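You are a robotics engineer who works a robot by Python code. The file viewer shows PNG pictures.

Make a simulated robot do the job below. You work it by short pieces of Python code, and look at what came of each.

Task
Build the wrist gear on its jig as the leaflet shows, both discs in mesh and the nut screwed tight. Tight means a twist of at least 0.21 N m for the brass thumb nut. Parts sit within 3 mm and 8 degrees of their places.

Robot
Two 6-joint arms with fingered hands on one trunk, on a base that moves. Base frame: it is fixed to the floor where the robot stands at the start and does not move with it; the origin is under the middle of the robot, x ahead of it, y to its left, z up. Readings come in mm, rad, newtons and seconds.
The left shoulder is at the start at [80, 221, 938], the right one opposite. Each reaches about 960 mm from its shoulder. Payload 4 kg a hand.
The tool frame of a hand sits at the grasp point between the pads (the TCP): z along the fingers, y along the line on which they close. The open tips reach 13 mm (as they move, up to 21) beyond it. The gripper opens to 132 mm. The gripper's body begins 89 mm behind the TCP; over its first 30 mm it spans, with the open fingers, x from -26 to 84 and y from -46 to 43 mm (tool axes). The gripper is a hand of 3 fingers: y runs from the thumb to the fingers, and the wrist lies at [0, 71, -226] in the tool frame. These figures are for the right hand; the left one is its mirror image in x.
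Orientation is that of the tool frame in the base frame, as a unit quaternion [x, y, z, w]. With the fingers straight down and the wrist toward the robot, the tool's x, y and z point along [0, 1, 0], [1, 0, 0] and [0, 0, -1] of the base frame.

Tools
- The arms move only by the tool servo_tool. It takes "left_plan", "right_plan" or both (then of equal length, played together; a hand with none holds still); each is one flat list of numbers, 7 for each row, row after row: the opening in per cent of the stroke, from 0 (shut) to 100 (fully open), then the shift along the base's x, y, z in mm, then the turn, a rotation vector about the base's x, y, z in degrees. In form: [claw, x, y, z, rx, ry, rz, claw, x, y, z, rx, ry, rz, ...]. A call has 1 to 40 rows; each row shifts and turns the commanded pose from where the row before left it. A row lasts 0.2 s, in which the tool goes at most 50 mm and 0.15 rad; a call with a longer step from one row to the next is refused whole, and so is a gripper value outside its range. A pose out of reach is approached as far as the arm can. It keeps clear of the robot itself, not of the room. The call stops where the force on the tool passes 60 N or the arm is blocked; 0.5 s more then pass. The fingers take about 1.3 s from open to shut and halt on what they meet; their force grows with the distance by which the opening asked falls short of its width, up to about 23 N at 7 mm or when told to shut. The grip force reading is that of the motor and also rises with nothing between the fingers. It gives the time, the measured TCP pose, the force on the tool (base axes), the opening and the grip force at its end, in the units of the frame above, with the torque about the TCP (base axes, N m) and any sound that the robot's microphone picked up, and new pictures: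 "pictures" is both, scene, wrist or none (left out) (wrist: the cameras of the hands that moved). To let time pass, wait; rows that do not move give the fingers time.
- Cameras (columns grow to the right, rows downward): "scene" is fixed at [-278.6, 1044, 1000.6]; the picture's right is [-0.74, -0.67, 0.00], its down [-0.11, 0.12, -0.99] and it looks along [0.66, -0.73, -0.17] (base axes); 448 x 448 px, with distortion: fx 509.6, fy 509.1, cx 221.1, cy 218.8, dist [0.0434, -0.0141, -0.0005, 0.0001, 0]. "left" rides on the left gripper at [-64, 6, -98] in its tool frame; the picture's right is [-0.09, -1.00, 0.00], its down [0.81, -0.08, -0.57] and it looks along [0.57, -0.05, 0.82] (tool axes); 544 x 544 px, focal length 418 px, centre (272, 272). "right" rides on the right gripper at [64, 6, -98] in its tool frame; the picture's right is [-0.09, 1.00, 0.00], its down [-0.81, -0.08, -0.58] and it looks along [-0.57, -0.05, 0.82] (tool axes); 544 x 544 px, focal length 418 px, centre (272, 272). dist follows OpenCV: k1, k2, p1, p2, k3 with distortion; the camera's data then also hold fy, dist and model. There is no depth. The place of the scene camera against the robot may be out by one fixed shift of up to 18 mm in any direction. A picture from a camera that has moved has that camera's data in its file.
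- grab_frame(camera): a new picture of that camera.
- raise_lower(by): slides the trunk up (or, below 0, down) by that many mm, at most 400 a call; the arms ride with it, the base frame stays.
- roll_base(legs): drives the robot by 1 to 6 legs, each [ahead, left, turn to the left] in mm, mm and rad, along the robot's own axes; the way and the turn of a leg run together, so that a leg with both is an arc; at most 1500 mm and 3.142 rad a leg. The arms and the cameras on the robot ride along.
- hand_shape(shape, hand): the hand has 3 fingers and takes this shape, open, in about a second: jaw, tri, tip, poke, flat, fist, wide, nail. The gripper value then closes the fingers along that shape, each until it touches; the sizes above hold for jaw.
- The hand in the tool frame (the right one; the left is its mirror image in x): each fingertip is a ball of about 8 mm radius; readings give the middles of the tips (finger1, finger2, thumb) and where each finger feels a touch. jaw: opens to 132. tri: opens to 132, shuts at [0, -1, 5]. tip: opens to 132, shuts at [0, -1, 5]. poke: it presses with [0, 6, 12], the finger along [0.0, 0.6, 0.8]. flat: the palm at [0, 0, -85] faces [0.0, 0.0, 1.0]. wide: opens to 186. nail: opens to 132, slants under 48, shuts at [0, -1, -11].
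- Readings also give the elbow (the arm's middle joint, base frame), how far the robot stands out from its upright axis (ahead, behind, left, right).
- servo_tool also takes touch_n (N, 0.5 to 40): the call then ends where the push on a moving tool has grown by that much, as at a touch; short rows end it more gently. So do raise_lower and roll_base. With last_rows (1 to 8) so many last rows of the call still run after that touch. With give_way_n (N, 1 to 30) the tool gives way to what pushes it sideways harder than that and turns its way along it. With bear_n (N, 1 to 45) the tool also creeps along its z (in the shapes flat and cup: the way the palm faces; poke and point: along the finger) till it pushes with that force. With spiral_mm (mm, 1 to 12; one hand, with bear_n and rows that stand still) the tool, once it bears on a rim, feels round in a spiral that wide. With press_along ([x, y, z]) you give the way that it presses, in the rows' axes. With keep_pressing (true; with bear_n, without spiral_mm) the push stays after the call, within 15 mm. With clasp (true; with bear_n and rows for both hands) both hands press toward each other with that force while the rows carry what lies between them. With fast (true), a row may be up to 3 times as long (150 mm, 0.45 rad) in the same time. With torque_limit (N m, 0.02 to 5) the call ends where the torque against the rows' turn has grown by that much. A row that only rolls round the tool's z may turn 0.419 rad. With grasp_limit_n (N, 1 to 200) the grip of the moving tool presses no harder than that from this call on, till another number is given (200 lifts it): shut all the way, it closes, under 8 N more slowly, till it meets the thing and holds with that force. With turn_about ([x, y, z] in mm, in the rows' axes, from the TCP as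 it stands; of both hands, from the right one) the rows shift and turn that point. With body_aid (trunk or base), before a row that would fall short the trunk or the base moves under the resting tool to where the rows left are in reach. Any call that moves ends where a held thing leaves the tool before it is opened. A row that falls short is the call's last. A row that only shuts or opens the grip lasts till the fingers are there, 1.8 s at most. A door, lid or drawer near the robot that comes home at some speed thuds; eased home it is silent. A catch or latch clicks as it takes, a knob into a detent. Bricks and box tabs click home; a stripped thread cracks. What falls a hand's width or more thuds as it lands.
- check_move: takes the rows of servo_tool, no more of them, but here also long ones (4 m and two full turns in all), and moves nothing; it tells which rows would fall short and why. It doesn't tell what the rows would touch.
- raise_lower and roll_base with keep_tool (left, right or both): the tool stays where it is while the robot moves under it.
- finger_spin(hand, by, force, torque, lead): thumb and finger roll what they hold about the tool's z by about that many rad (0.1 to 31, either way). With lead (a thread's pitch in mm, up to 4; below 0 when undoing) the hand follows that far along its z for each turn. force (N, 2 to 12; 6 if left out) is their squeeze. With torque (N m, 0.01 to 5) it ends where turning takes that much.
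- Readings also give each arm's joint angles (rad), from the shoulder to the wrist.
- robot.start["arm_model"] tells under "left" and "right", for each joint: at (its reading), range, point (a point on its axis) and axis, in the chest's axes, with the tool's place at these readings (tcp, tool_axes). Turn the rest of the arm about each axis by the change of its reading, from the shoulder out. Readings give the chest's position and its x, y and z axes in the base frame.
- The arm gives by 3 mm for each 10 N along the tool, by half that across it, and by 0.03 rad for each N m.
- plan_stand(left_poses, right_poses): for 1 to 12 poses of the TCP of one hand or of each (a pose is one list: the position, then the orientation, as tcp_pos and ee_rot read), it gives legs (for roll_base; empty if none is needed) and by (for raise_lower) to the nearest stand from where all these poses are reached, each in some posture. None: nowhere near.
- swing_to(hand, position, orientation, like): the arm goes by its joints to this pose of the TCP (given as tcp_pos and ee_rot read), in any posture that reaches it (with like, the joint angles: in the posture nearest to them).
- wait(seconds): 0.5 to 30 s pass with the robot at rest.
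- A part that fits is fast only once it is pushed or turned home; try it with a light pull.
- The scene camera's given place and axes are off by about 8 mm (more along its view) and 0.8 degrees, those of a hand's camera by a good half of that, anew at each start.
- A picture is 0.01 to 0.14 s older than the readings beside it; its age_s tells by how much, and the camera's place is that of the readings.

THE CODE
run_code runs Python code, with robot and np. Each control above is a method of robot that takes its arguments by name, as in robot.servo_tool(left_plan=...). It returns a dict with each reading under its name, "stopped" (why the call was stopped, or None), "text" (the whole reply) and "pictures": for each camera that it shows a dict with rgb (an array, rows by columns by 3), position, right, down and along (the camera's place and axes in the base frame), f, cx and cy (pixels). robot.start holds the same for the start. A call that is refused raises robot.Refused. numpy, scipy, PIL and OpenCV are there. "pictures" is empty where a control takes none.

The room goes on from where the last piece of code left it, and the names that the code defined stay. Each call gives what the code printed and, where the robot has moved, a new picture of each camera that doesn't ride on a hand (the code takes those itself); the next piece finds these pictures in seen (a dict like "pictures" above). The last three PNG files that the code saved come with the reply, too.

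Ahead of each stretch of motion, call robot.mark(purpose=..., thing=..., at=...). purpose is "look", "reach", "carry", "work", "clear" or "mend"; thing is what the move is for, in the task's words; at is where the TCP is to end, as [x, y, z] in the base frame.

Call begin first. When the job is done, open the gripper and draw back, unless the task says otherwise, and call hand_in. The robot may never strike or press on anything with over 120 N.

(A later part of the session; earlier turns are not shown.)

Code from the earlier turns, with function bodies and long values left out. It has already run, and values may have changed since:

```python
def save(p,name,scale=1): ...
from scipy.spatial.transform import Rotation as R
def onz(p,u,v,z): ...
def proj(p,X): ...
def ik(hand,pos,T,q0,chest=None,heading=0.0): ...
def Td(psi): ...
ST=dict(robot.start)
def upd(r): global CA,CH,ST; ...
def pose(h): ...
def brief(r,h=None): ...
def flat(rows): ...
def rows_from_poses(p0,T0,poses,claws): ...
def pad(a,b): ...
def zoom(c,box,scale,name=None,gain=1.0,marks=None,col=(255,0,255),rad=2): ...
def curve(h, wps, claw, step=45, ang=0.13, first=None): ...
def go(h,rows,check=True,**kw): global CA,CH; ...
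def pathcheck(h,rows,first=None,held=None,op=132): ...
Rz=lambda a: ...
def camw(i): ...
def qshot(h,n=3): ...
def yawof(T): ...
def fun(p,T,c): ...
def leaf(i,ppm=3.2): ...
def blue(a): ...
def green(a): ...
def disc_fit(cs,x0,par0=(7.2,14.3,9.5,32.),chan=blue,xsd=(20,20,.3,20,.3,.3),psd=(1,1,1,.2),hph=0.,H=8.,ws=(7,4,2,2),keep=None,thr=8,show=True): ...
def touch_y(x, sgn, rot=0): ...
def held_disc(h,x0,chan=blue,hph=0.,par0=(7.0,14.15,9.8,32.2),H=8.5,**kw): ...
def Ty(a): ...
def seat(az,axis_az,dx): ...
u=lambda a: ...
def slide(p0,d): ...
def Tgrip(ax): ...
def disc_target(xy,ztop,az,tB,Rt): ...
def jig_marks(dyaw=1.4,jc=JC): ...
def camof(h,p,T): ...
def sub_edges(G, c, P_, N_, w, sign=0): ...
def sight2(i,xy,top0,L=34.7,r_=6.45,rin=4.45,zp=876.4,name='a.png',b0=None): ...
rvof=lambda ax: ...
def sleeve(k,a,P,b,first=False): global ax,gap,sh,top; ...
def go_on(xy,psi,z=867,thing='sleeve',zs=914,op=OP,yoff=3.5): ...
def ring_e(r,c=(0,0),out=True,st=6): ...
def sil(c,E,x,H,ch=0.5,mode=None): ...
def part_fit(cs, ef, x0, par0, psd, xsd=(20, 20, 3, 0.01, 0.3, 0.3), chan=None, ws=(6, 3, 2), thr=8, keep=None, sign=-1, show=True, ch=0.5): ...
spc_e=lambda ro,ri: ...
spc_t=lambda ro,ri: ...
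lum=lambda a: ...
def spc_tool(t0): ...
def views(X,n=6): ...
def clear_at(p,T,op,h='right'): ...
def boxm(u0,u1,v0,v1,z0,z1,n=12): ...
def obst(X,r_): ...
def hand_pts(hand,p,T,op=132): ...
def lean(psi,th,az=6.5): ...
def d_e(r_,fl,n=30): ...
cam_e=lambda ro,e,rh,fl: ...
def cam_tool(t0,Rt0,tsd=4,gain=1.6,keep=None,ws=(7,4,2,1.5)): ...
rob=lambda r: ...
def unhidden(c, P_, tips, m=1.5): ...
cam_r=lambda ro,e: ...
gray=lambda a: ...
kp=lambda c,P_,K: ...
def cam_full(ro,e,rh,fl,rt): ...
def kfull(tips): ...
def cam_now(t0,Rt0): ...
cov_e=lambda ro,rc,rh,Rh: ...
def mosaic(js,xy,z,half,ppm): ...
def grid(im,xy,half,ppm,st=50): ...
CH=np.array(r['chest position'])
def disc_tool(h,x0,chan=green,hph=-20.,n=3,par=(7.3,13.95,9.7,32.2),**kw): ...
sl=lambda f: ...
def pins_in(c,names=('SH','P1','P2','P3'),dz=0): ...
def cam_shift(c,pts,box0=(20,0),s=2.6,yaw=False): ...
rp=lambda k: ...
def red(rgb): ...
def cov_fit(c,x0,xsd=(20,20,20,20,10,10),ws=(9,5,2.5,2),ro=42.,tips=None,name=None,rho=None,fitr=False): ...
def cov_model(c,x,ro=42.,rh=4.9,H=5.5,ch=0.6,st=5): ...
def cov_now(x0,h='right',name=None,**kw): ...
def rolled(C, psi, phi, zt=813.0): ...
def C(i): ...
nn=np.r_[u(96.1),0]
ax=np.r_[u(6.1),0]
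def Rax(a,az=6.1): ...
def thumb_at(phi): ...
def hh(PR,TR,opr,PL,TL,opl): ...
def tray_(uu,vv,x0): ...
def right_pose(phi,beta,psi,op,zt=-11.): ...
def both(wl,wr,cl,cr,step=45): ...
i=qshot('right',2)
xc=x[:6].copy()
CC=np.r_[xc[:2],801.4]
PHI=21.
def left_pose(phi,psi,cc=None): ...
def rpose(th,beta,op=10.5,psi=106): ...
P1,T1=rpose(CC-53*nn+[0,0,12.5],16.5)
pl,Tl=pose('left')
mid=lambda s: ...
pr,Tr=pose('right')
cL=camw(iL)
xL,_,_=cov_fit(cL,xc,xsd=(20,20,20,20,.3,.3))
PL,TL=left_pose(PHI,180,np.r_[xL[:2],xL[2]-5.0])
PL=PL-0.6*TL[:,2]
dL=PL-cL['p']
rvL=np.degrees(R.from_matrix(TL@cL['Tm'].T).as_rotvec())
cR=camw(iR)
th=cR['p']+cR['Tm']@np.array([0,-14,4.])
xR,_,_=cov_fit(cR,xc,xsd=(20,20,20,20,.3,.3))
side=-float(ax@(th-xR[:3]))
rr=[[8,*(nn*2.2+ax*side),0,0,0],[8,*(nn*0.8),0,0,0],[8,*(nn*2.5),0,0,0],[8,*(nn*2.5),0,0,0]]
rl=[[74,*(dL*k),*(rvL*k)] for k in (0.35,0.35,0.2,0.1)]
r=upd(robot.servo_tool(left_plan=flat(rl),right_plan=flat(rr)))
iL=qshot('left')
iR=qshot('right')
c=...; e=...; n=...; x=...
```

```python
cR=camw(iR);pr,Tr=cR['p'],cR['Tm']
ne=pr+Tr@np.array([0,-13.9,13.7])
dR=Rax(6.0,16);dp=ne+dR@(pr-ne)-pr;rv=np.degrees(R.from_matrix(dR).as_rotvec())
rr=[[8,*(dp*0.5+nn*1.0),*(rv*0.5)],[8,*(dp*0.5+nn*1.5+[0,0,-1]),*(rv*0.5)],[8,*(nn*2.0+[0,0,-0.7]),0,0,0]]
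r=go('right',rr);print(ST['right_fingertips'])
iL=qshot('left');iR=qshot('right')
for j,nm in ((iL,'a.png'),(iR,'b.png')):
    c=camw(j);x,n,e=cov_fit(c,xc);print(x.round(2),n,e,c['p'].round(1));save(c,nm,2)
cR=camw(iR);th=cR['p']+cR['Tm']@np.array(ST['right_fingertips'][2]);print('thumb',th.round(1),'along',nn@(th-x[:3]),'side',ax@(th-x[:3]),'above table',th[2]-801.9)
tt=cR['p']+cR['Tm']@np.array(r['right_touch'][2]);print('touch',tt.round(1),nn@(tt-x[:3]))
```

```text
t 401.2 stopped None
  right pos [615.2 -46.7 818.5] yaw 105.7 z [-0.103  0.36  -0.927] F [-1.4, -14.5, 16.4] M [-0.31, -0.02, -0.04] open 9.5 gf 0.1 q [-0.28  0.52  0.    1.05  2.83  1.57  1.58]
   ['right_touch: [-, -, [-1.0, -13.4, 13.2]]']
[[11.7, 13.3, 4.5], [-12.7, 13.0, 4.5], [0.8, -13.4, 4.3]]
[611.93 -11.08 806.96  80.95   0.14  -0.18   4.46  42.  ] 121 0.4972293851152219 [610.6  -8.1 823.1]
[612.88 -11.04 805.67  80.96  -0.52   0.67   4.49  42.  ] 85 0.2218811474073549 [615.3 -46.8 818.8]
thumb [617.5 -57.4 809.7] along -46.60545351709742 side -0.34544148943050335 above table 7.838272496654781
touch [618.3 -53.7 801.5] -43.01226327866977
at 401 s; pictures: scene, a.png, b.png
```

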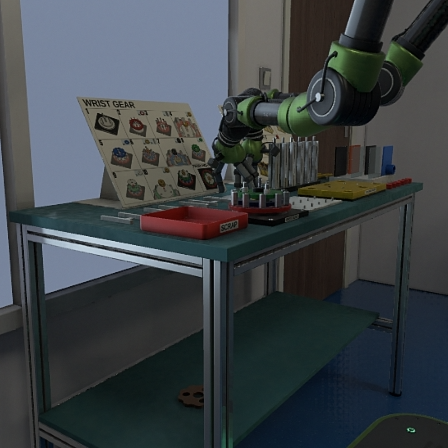

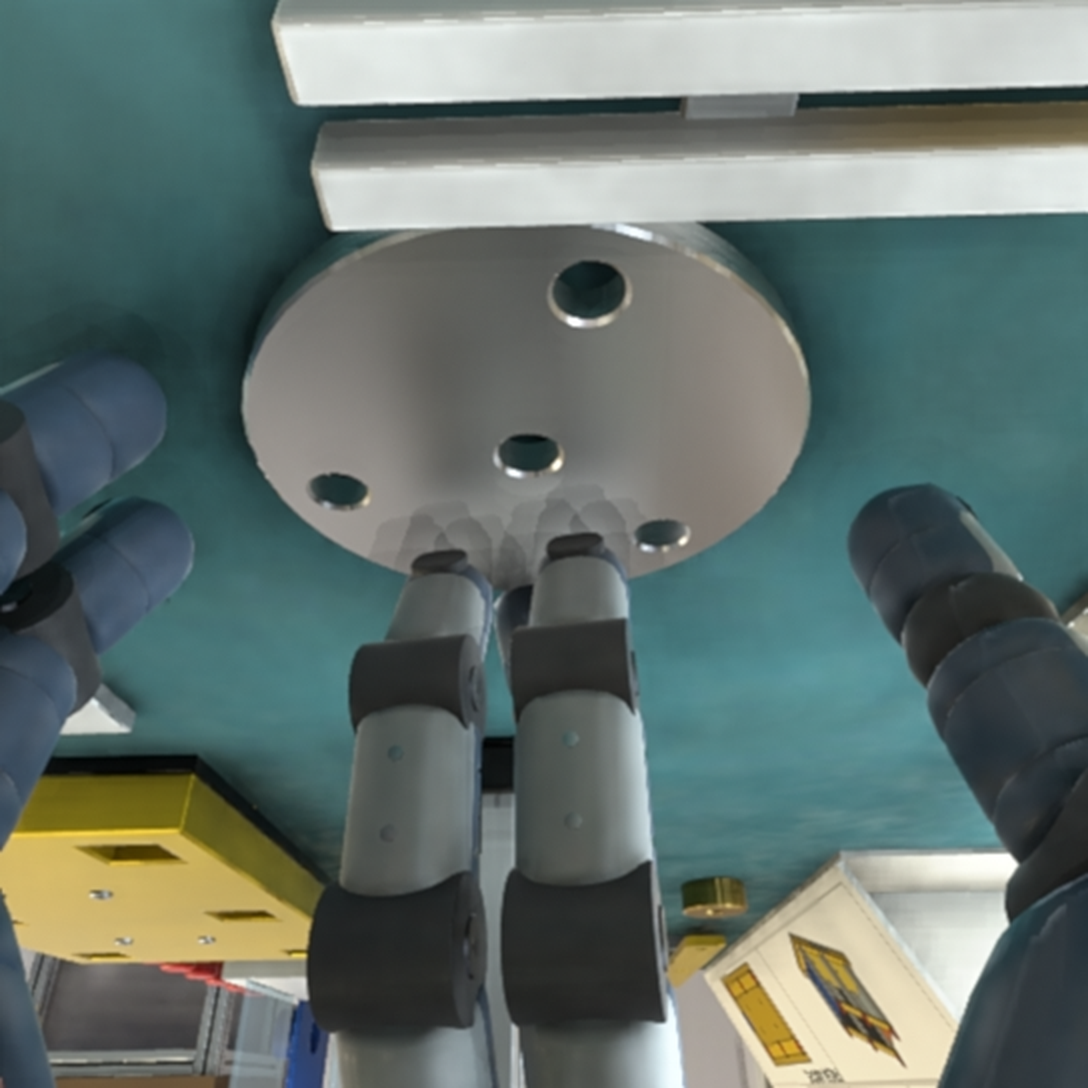

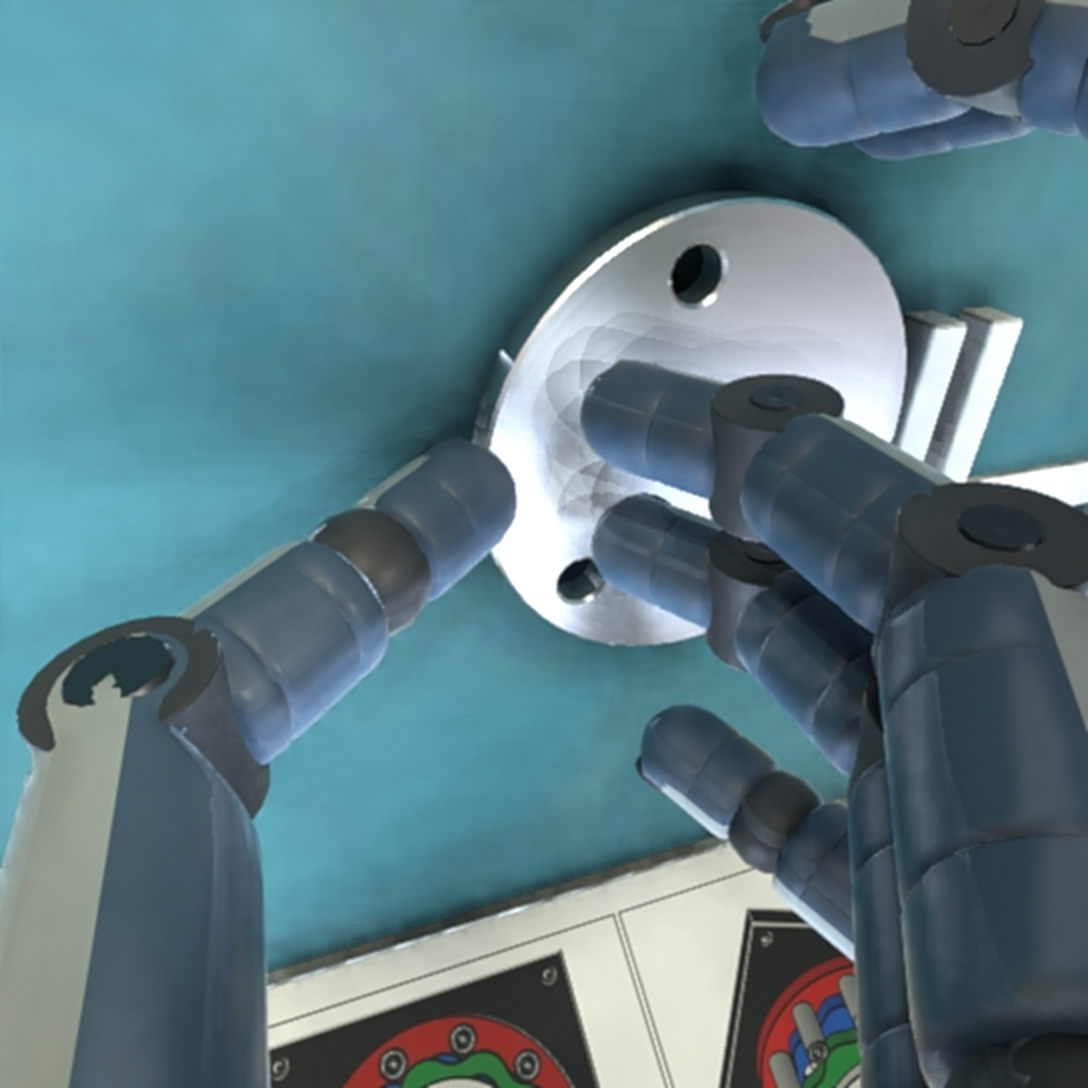

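```python
robot.mark(purpose='mend',thing='steel cover',at=[615,-42,848])
rv=-0.25*np.r_[u(16),0]
rr=[[8,0,0,5.5,*rv],[8,*(nn*0.3+[0,0,10]),*rv],[8,*(nn*1.5+[0,0,10]),*rv],[8,*(nn*2.7+[0,0,9.5]),*rv]]
rl=[[74,0.9,0.3,-0.6,0,0,0]]+[[74,0,0,0,0,0,0]]*3
print(robot.check_move(left_plan=flat(rl),right_plan=flat(rr))['text'][:200])
r1=upd(robot.servo_tool(left_plan=flat(rl),right_plan=flat(rr)))
Fn=-float(nn@np.array(r1['right_contact_force']));tch=r1.get('right_touch')
okk=r1['stopped'] is None and Fn>4 and tch is not None and tch[2] is not None
brief(r1);print(Fn,tch,okk)
if okk:
    im1=robot.grab_frame(camera='left')['pictures']['left']
    r=upd(robot.servo_tool(left_plan=[0,0,0,0,0,0,0],grasp_limit_n=10))
    brief(r);print(r.get('left_touch'),r['left_fingertips'],r.get('right_touch'))
iL=qshot('left',2);iR=qshot('right',1)
save(camw(iL),'a.png',2);save(camw(iR),'b.png',2)
```

```text
every row is in reach
left fingertips at the last pose, as now bent (base frame): [[555.0, 1.0, 810.0], [555.0, -21.0, 819.0], [669.0, -9.0, 821.0]]
right fingertips at the last pose, as now bent (bas
t 402.7 stopped None
  left pos [611.   -7.6 823. ] yaw 180.6 z [ 0.045 -0.361 -0.931] F [0.3, -0.6, 0.0] M [0.01, 0.04, -0.01] open 99.3 gf 0.0 q [-0.32  0.24  0.    1.4   0.06 -0.82 -2.71]
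  right pos [613.9 -39.7 848.6] yaw 105.7 z [-0.106  0.352 -0.93 ] F [1.8, -8.6, 2.1] M [-0.22, -0.1, -0.05] open 12.1 gf 0.1 q [-0.3   0.51  0.    1.15  2.82  1.67  1.56]
8.74258164795078 [None, None, [-3.2, -18.9, 14.2]] True
t 404.8 stopped None
  left pos [611.2  -7.8 823.2] yaw 180.6 z [ 0.045 -0.361 -0.931] F [0.7, -0.1, 1.1] M [-0.01, 0.03, 0.0] open 76.5 gf 9.9 q [-0.32  0.24  0.    1.39  0.06 -0.82 -2.71]
  right pos [613.6 -41.9 850.1] yaw 105.7 z [-0.104  0.347 -0.932] F [2.9, -11.9, 2.4] M [-0.25, -0.04, -0.05] open 9.8 gf 0.2 q [-0.3   0.51  0.    1.15  2.81  1.67  1.56]
[[-10.9, 40.7, 6.9], [10.3, 41.0, 8.1], [0.0, -41.0, 4.1]] [[-11.7, 47.1, 5.2], [12.0, 45.9, 5.0], [0.1, -46.9, 3.5]] [None, None, [-2.9, -14.5, 14.3]]
at 405 s; pictures: scene, a.png, b.png
```

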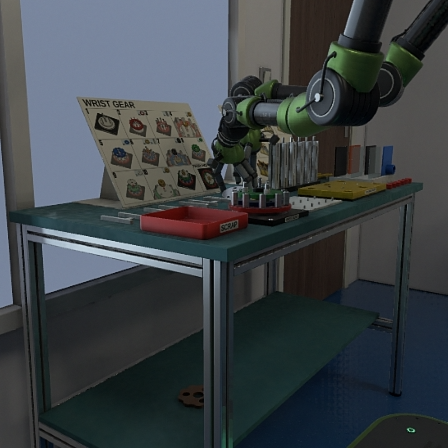

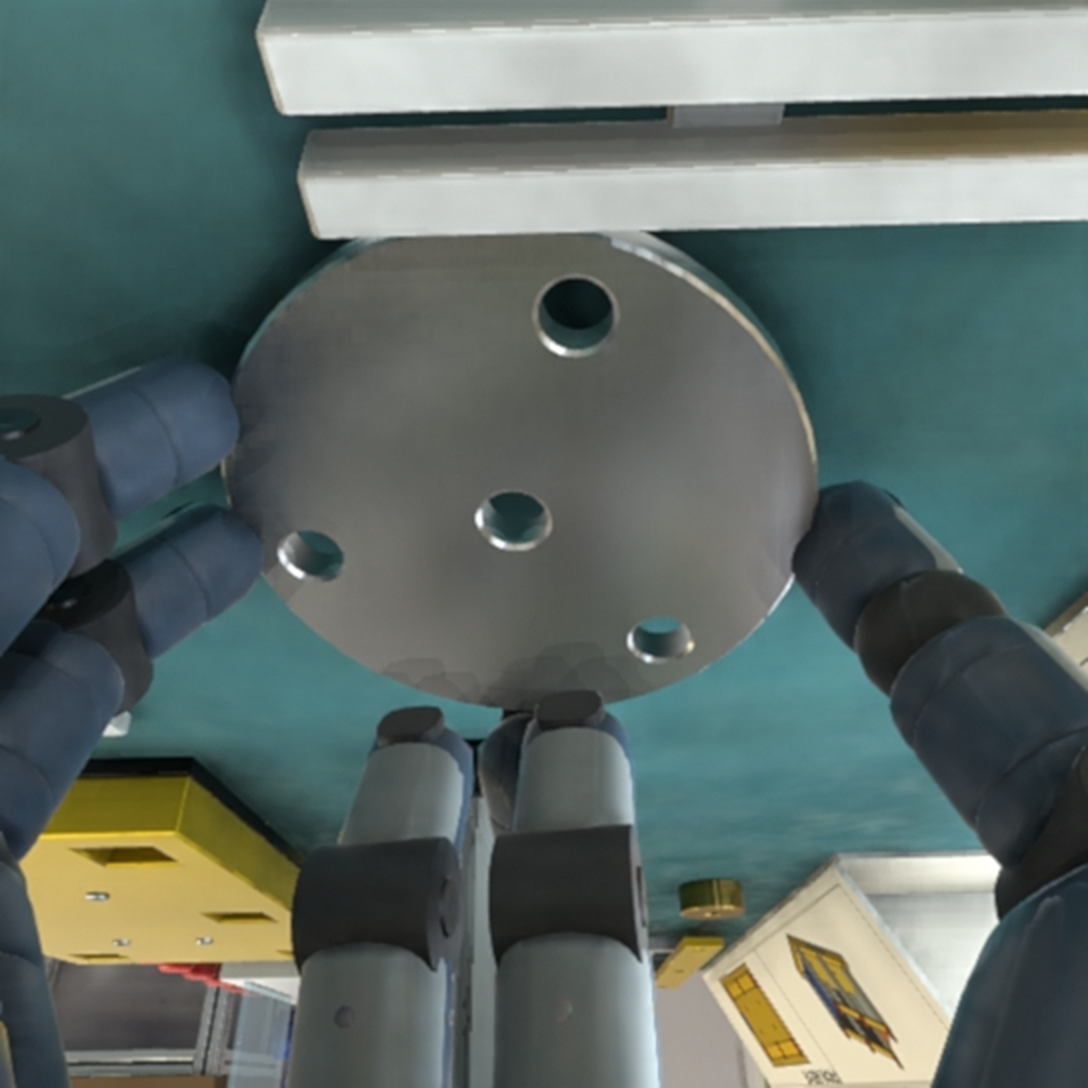

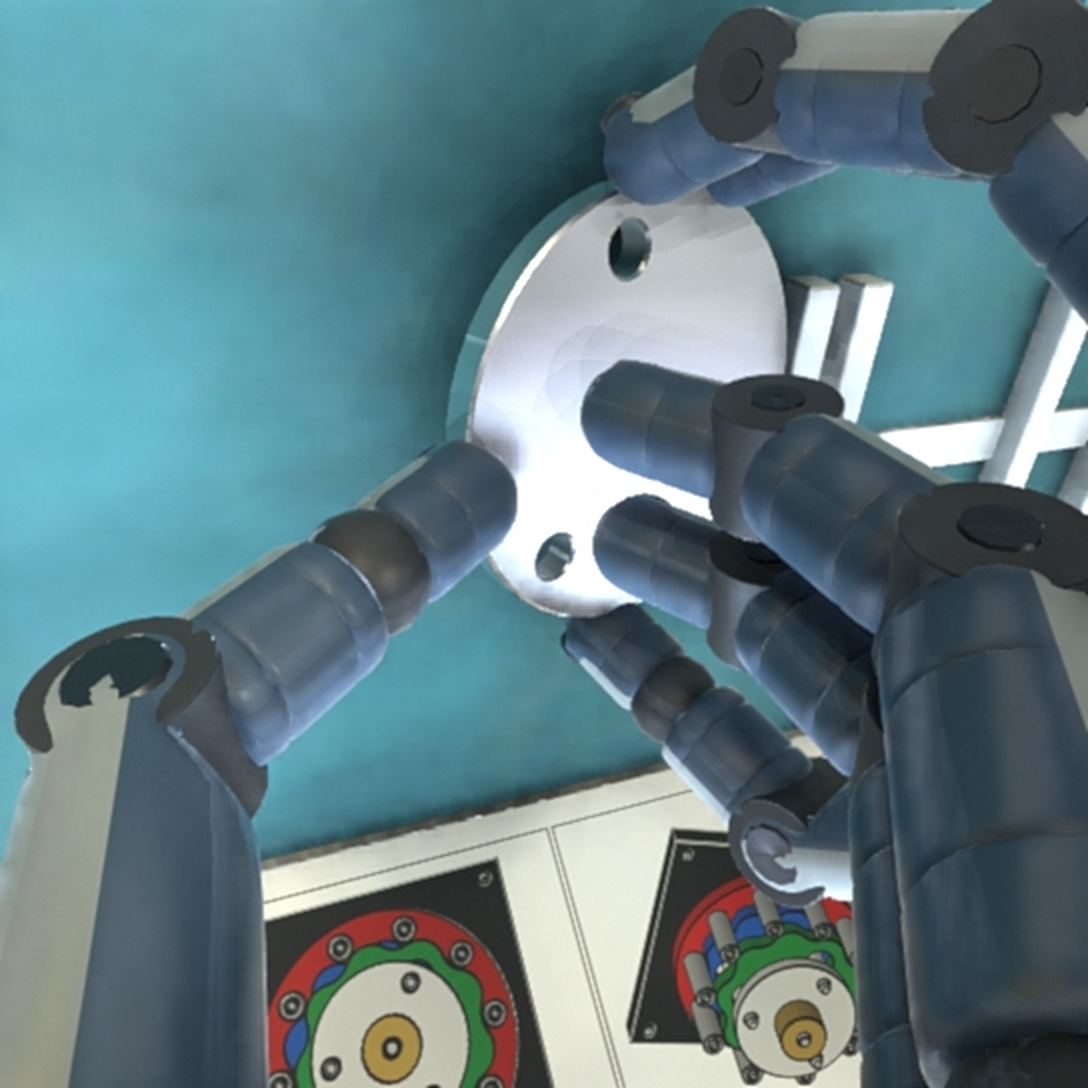

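```python
def eul(az,tilt): return R.from_matrix(Rax(-tilt)@Rz(az)).as_euler('zyx',degrees=True)
x0=np.r_[611.6,-8.1,821,eul(81,20)]
for j,h in ((iL,'left'),(iR,'right')):
    c=camw(j);x,n,e=cov_fit(c,x0,ws=(12,6,3,2),tips=ST[h+'_fingertips'],name='a.png' if h=='left' else 'b.png');Rc=R.from_euler('zyx',x[3:6],degrees=True).as_matrix()
    cl=camw(iL);t=cl['Tm'].T@(x[:3]-cl['p']);Rt=cl['Tm'].T@Rc
    print(h,x.round(2),n,round(e,2),'tilt',np.degrees(np.arccos(Rc[2,2])).round(1),'in left tool',t.round(2),Rt[:,2].round(3))
    for tp in ST['left_fingertips']:
        v=Rt.T@(np.array(tp)-t);print('   tip: radius %.1f height over top %.1f'%(np.hypot(*v[:2]),v[2]))
    if h=='left': tC,RtC,xcL=t,Rt,x
```

```text
left [611.36  -9.2  819.85  80.35  -6.95 -17.77   4.46  42.  ] 93 0.33 tilt 19.0 in left tool [0.39 0.89 3.2 ] [ 0.059  0.076 -0.995]
   tip: radius 47.8 height over top 0.8
   tip: radius 46.5 height over top 2.3
   tip: radius 47.6 height over top -3.9
right [611.36  -9.89 820.68  80.09  -6.67 -17.34   4.91  42.  ] 65 0.2 tilt 18.5 in left tool [1.33 0.86 2.67] [ 0.067  0.071 -0.995]
   tip: radius 48.1 height over top -0.1
   tip: radius 46.3 height over top 1.6
   tip: radius 47.6 height over top -4.3
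at 405 s; pictures: a.png, b.png
```

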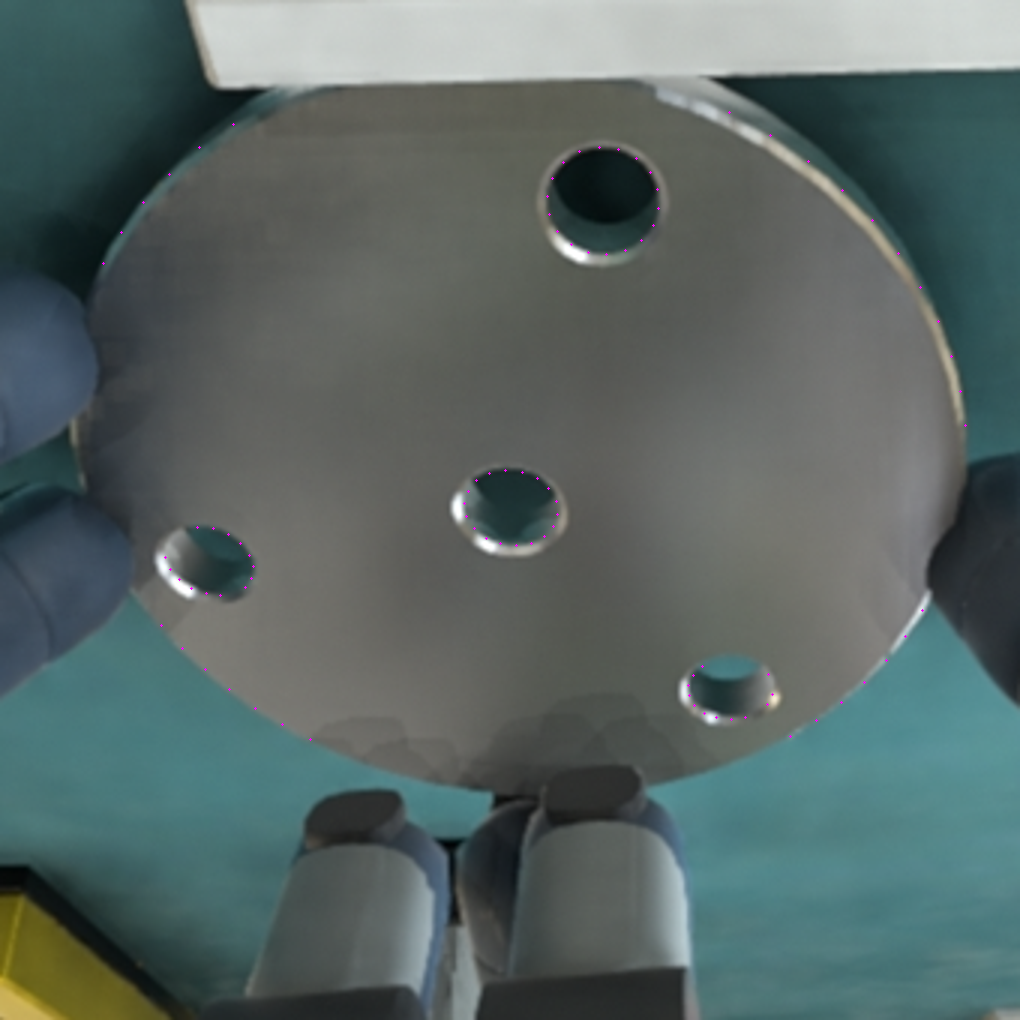

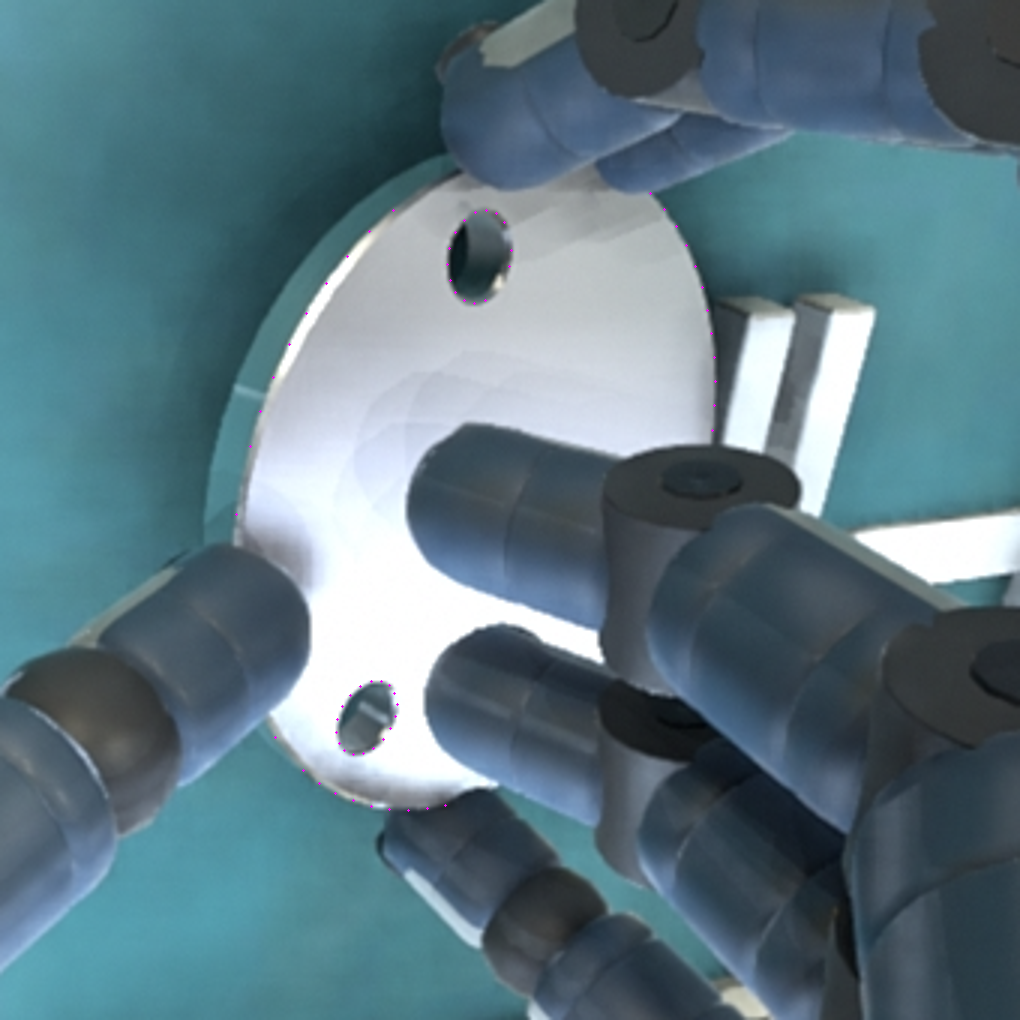

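```python
c=dict(camw(iL));c['rgb']=im1['rgb'];print(im1.get('age_s'))
x,n,e=cov_fit(c,xcL[:6],ws=(12,6,3,2),name='a.png');Rc=R.from_euler('zyx',x[3:6],degrees=True).as_matrix()
t=c['Tm'].T@(x[:3]-c['p']);Rt=c['Tm'].T@Rc
print(x.round(2),n,round(e,2),'tilt',np.degrees(np.arccos(Rc[2,2])).round(1),'in left tool',t.round(2),Rt[:,2].round(3))
cR=camw(iR);x,n,e=cov_fit(cR,xcL[:6],ws=(6,3,2),tips=ST['right_fingertips']);Rc=R.from_euler('zyx',x[3:6],degrees=True).as_matrix()
for tt in ([-2.9,-14.5,14.3],[0,-13.6,13.4],[0,-13.9,4.2]):
    v=Rc.T@(cR['p']+cR['Tm']@np.array(tt)-x[:3]);print('radius %.1f height over top %.1f'%(np.hypot(*v[:2]),v[2]))
a=np.radians(np.arange(0,360,4));mk=np.concatenate([np.stack([42*np.cos(a),42*np.sin(a),0*a+z],1)@Rc.T+x[:3] for z in (-0.6,-5.4)])
zoom(cR,(200,140,320,290),7,'b.png',marks=proj(cR,mk),rad=1)
```

```text
0.039
[611.73  -9.69 819.31  80.42  -4.87 -16.82   4.49  42.  ] 110 0.39 tilt 17.5 in left tool [0.65 0.55 3.89] [ 0.076  0.04  -0.996]
radius 41.3 height over top -1.9
radius 41.6 height over top -0.5
radius 47.6 height over top 6.3
at 405 s; pictures: a.png, b.png
```

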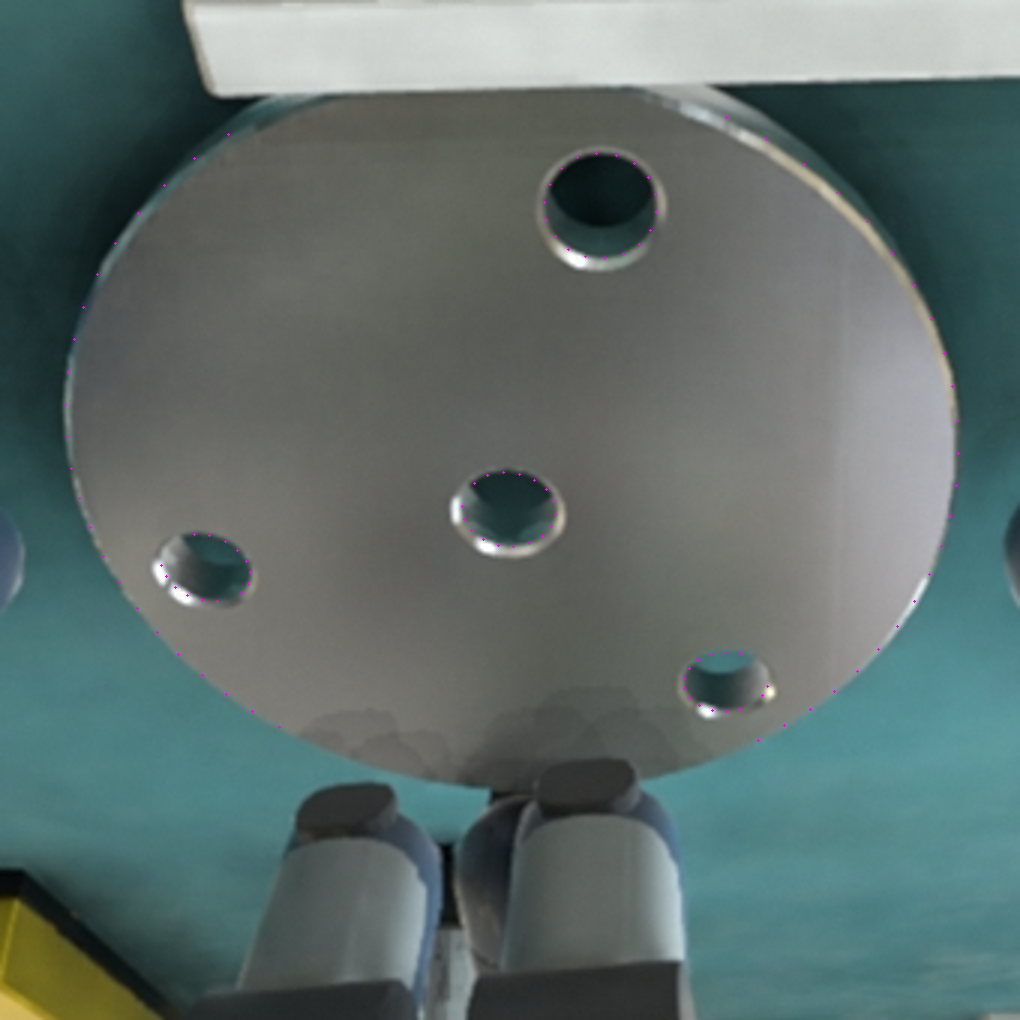

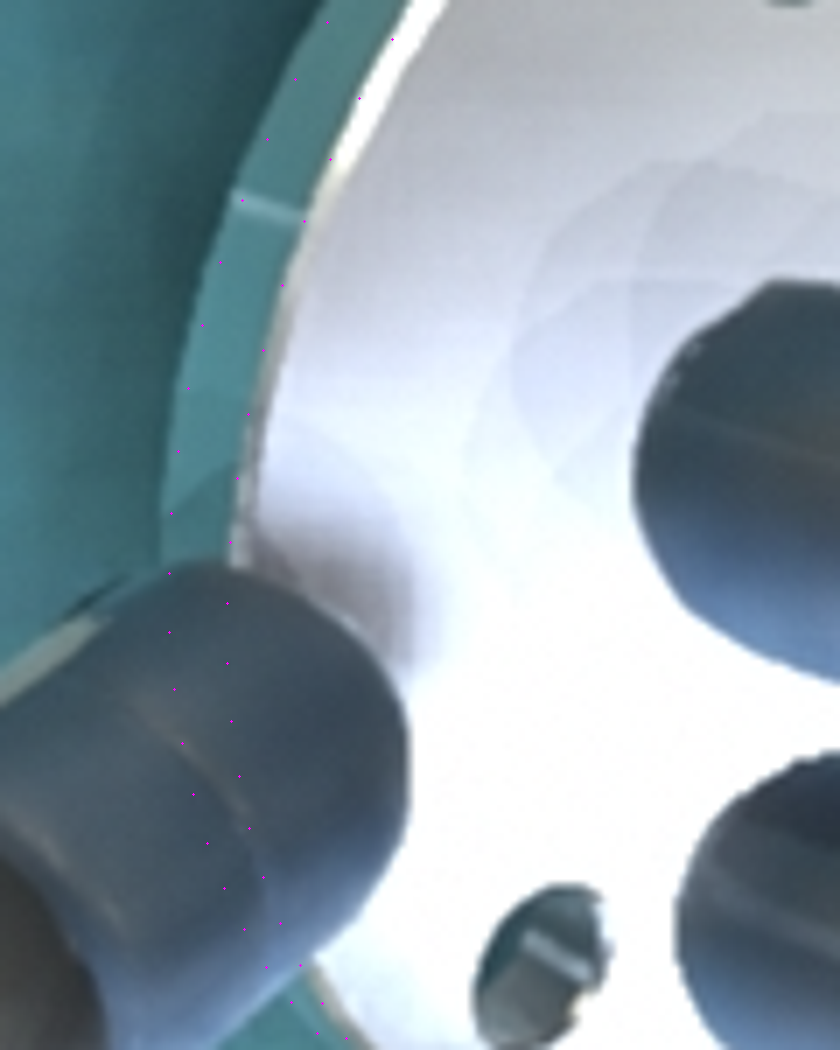

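```python
cl=camw(iL);pl,Tl=cl['p'],cl['Tm']
Rc0=Tl@RtC;az0=np.degrees(np.arctan2(Rc0[1,0],Rc0[0,0]));print(az0)
CT=np.array([611.4,-9.2,0]);CT=CT+nn*(50.1-nn@(CT-[587.3,29.3,0]));CT[2]=809.2+6+1.3
Tf=Rz(az0+18)@RtC.T;Pf=CT-Tf@tC;print(CT.round(1),Pf.round(1),yawof(Tf))
rvT=R.from_matrix(Tf@Tl.T).as_rotvec();D=Pf-pl;print(np.degrees(np.linalg.norm(rvT)),D.round(1))
Dh=np.r_[D[:2],0]
fr=[(0.0,12,0.12),(0.38,11,0.42),(0.82,4,0.72),(1.0,D[2],1.0)]
poses=[(pl+Dh*a+[0,0,z]-(nn*1.2 if a==0 else 0),R.from_rotvec(rvT*s).as_matrix()@Tl) for a,z,s in fr]
rl=rows_from_poses(pl,Tl,poses,[0]*4);print(np.round(rl,1))
pr,Tr=pose('right')
rr=[[8,*(-nn*12+[0,0,16]),0,0,0],[8,*(-Tr[:,2]*25),0,0,0],[8,*(-Tr[:,2]*15),0,0,0],[8,0,0,0,0,0,0]]
print(robot.check_move(left_plan=flat(rl),right_plan=flat(rr))['text'][:60])
P_=pr.copy()
a=np.radians(np.arange(0,360,10));rim=np.stack([42*np.cos(a),42*np.sin(a),0*a-6],1)
for (p_,T_),r_ in zip([(pl,Tl)]+poses,[[0]*7]+rr):
    P_=P_+r_[1:4];W=p_+(rim@RtC.T+tC)@T_.T;lat=(W-[587.3,29.3,0])@nn
    th=p_+T_@np.array([0,-47,3.5])
    print(hh(P_,Tr,10,p_,T_,77),clear_at(P_,Tr,10)['rack'],clear_at(p_,T_,77,'left')['leaf'],'lowest rim %.1f at lateral %.0f'%(W[:,2].min(),lat[W[:,2].argmin()]),'lateral',lat.min().round(),lat.max().round(),'thumb z %.1f lat %.0f'%(th[2],(th-[587.3,29.3,0])@nn))
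```

```text
80.01803138014706
[601.7  81.2 816.5] [602.6  82.1 819.6] 197.4959769871725
25.193693513551 [-9.5 89.8 -3.1]
[[ 0.   0.1 -1.2 12.   2.   1.1  2. ]
 [ 0.  -3.7 35.3 -1.   5.   2.9  4.9]
 [ 0.  -4.2 39.5 -7.   5.   2.9  4.9]
 [ 0.  -1.7 16.2 -7.1  4.6  2.7  4.6]]
every row is in reach
left fingertips at the last pose, as n
(5, (7, 12)) (26, 12) (54, 5) lowest rim 800.5 at lateral -4 lateral -83.0 -3.0 thumb z 821.5 lat -45
(9, (7, 12)) (21, 12) (59, 5) lowest rim 813.9 at lateral -5 lateral -84.0 -3.0 thumb z 832.6 lat -45
(31, (7, 14)) (22, 11) (57, 5) lowest rim 816.8 at lateral 31 lateral -49.0 34.0 thumb z 829.5 lat -5
(55, (7, 14)) (21, 8) (52, 5) lowest rim 813.8 at lateral 73 lateral -9.0 75.0 thumb z 820.8 lat 39
(59, (7, 14)) (21, 8) (49, 5) lowest rim 810.5 at lateral 92 lateral 8.0 92.0 thumb z 812.5 lat 60
at 405 s; pictures: scene
```

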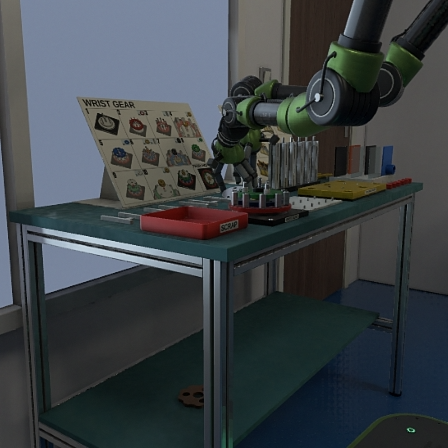

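```python
CT=CT+6*ax;Pf=CT-Tf@tC;D=Pf-pl;Dh=np.r_[D[:2],0]
fr=[(0.0,18,0.12),(0.36,14,0.42),(0.82,5,0.72),(1.0,D[2]-0.3,1.0)]
poses=[(pl+Dh*a+[0,0,z]-(nn*2 if a==0 else 0),R.from_rotvec(rvT*s).as_matrix()@Tl) for a,z,s in fr]
rl=rows_from_poses(pl,Tl,poses,[0]*4)
rr=[[8,*(-nn*15+[0,0,23]),0,0,0],[8,*(-Tr[:,2]*22),0,0,0],[8,*(-Tr[:,2]*10),0,0,0],[8,0,0,0,0,0,0]]
robot.mark(purpose='carry',thing='steel cover',at=[float(v) for v in Pf.round(1)])
r=upd(robot.servo_tool(left_plan=flat(rl),right_plan=flat(rr)));brief(r);print(r.get('left_touch'),r['left_fingertips'],[l for l in r['text'].split('\n') if 'heard' in l])
iL=qshot('left',2);c=camw(iL);save(c,'a.png',2)
x,n,e=cov_fit(c,np.r_[CT,az0+18,0,0],ws=(12,6,3,2),tips=ST['left_fingertips']);Rc=R.from_euler('zyx',x[3:6],degrees=True).as_matrix()
print(x.round(2),n,round(e,2),'in tool',(c['Tm'].T@(x[:3]-c['p'])).round(2),(c['Tm'].T@Rc)[:,2].round(3))
```

```text
t 405.8 stopped stopped in row 3 (left hand): the held thing left the tool; the commanded pose is now the measured one
  left pos [611.    2.6 835.9] yaw 183.7 z [ 0.032 -0.309 -0.95 ] F [-0.6, -0.8, -0.6] M [0.03, 0.0, 0.02] open 40.5 gf 0.1 q [-0.33  0.25  0.    1.44 -0.04 -0.92 -2.62]
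  right pos [615.  -50.2 874.6] yaw 105.9 z [-0.106  0.358 -0.928] F [0.2, 0.1, -0.2] M [-0.02, 0.03, 0.03] open 9.6 gf 0.1 q [-0.28  0.51  0.    1.23  2.82  1.73  1.52]
None [[-12.2, 29.3, 5.1], [11.7, 28.2, 4.9], [0.3, -27.7, 4.3]] []
[592.22  99.15 889.57 101.42   2.67  35.66   4.7   42.  ] 4 0.0 in tool [-76.3   11.64 -81.91] [ 0.808 -0.021 -0.588]
at 407 s; pictures: scene, a.png
```

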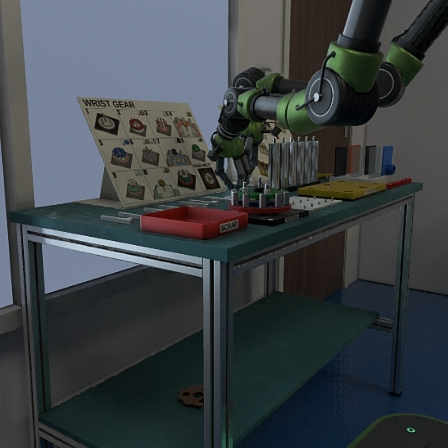

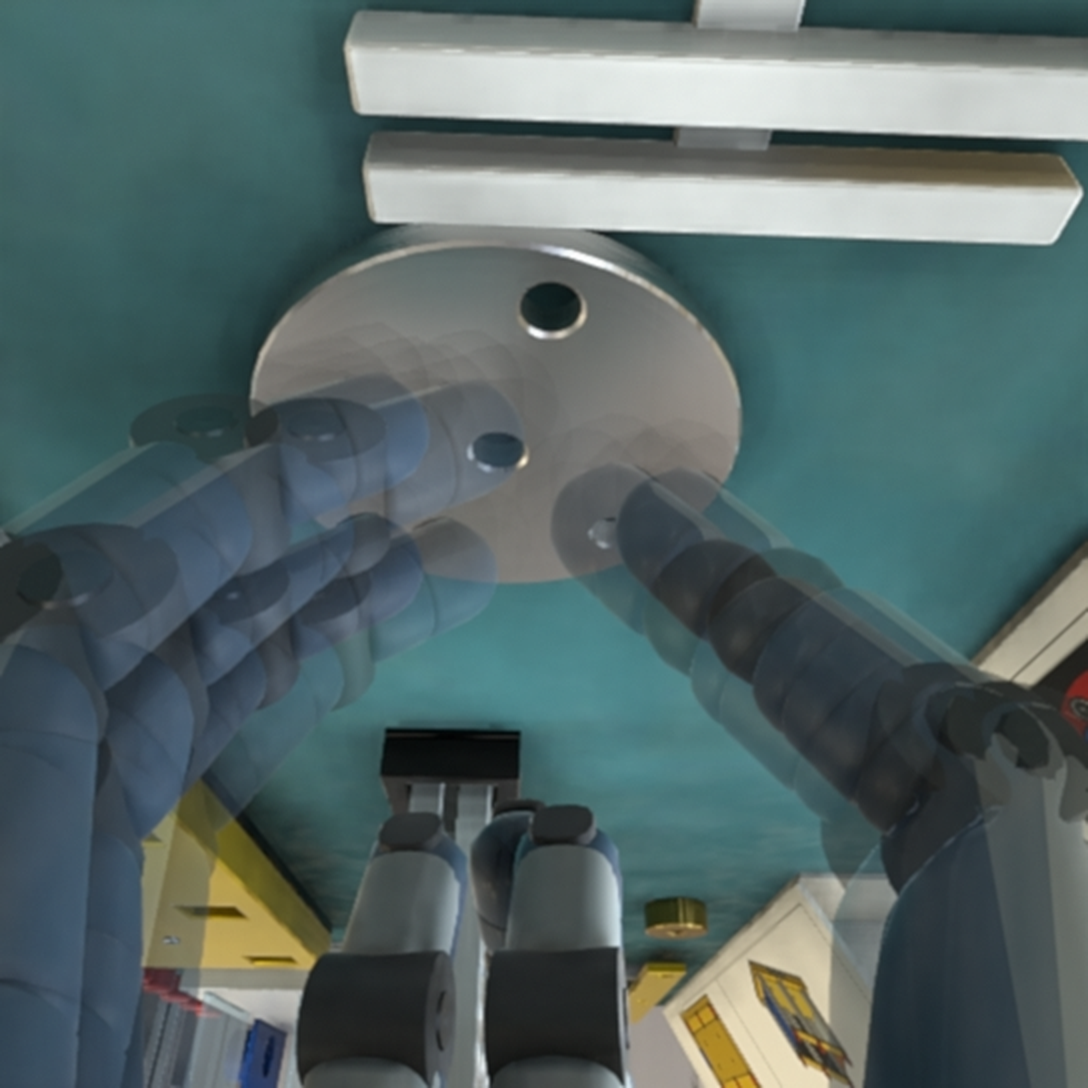

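```python
iL=qshot('left',3);c=camw(iL);save(c,'a.png',2)
iR=qshot('right',3);cR=camw(iR)
print(onz(c,498/2,452/2,807.2).round(1))
X0=onz(c,498/2,452/2,807.2)
for cc_,nm in ((c,'a.png'),(cR,'b.png')):
    x,n,e=cov_fit(cc_,np.r_[X0,80,0,0],xsd=(20,20,.5,20,.3,.3),ws=(10,5,3,2),name=nm);print(x.round(2),n,round(e,2),'gap',nn@(np.array([587.3,29.3,0])-x[:3])-42)
xc=x[:6].copy()
for psi in (256,259,262,265):
    rows=curve('left',[(np.array([520,80,900.]),Td(220)),(np.array([405.5,160,897.]),Td(psi))],0)
    print(psi,robot.check_move(left_plan=flat(rows))['text'][:260].replace('\n',' | '))
for dz in (0,30,50):
    for psi in (130,140,150):
        q,e=ik('right',np.array([733.5,-355,798]),Td(psi),[0.1,0.7,0,0.8,2.7,1.2,0.8],CH+[0,0,dz]);print(dz,psi,q.round(2),round(e,1))
```

```text
[607.7 -13.5 807.2]
[607.76 -14.17 806.79  82.12   0.2   -0.1    4.41  42.  ] 63 0.21 gap 3.3973392675499454
[608.02 -15.65 807.59  81.76  -0.57   0.17   4.5   42.  ] 101 0.25 gap 4.897098953953268
256 every row is in reach | left fingertips at the last pose, as now bent (base frame): [[392.0, 154.0, 892.0], [415.0, 146.0, 893.0], [408.0, 170.0, 894.0]]
259 every row is in reach | left fingertips at the last pose, as now bent (base frame): [[392.0, 153.0, 892.0], [415.0, 146.0, 893.0], [408.0, 170.0, 894.0]]
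262 left hand would fall short: row 12 (row 12: joint 5 at its end (1 is at the shoulder); short by 7.0 mm and 0.035 rad; the last pose is in reach with the trunk moved by 50.0 mm; with body_aid the robot looks for a place from which the rows are in reach) | left fi
265 left hand would fall short: row 12 (row 12: joint 5 at its end (1 is at the shoulder); short by 18.0 mm and 0.105 rad; the last pose is in reach with the trunk moved by 50.0 mm; with body_aid the robot looks for a place from which the rows are in reach) | left f
0 130 [0.13 0.86 0.   0.32 2.46 0.76 1.15] 0.0
0 140 [0.15 0.77 0.   0.5  2.61 0.73 0.86] 0.0
0 150 [0.16 0.73 0.   0.58 2.77 0.68 0.57] 0.0
30 130 [0.13 0.87 0.   0.21 2.36 0.65 1.27] 11.7
30 140 [0.15 0.87 0.   0.21 2.45 0.55 1.05] 7.0
30 150 [0.16 0.87 0.   0.21 2.61 0.46 0.76] 3.5
50 130 [0.14 0.84 0.   0.21 2.32 0.61 1.33] 20.8
50 140 [0.15 0.84 0.   0.21 2.4  0.5  1.11] 16.2
50 150 [0.17 0.84 0.   0.21 2.56 0.41 0.82] 12.8
at 407 s; pictures: scene, a.png, b.png
```

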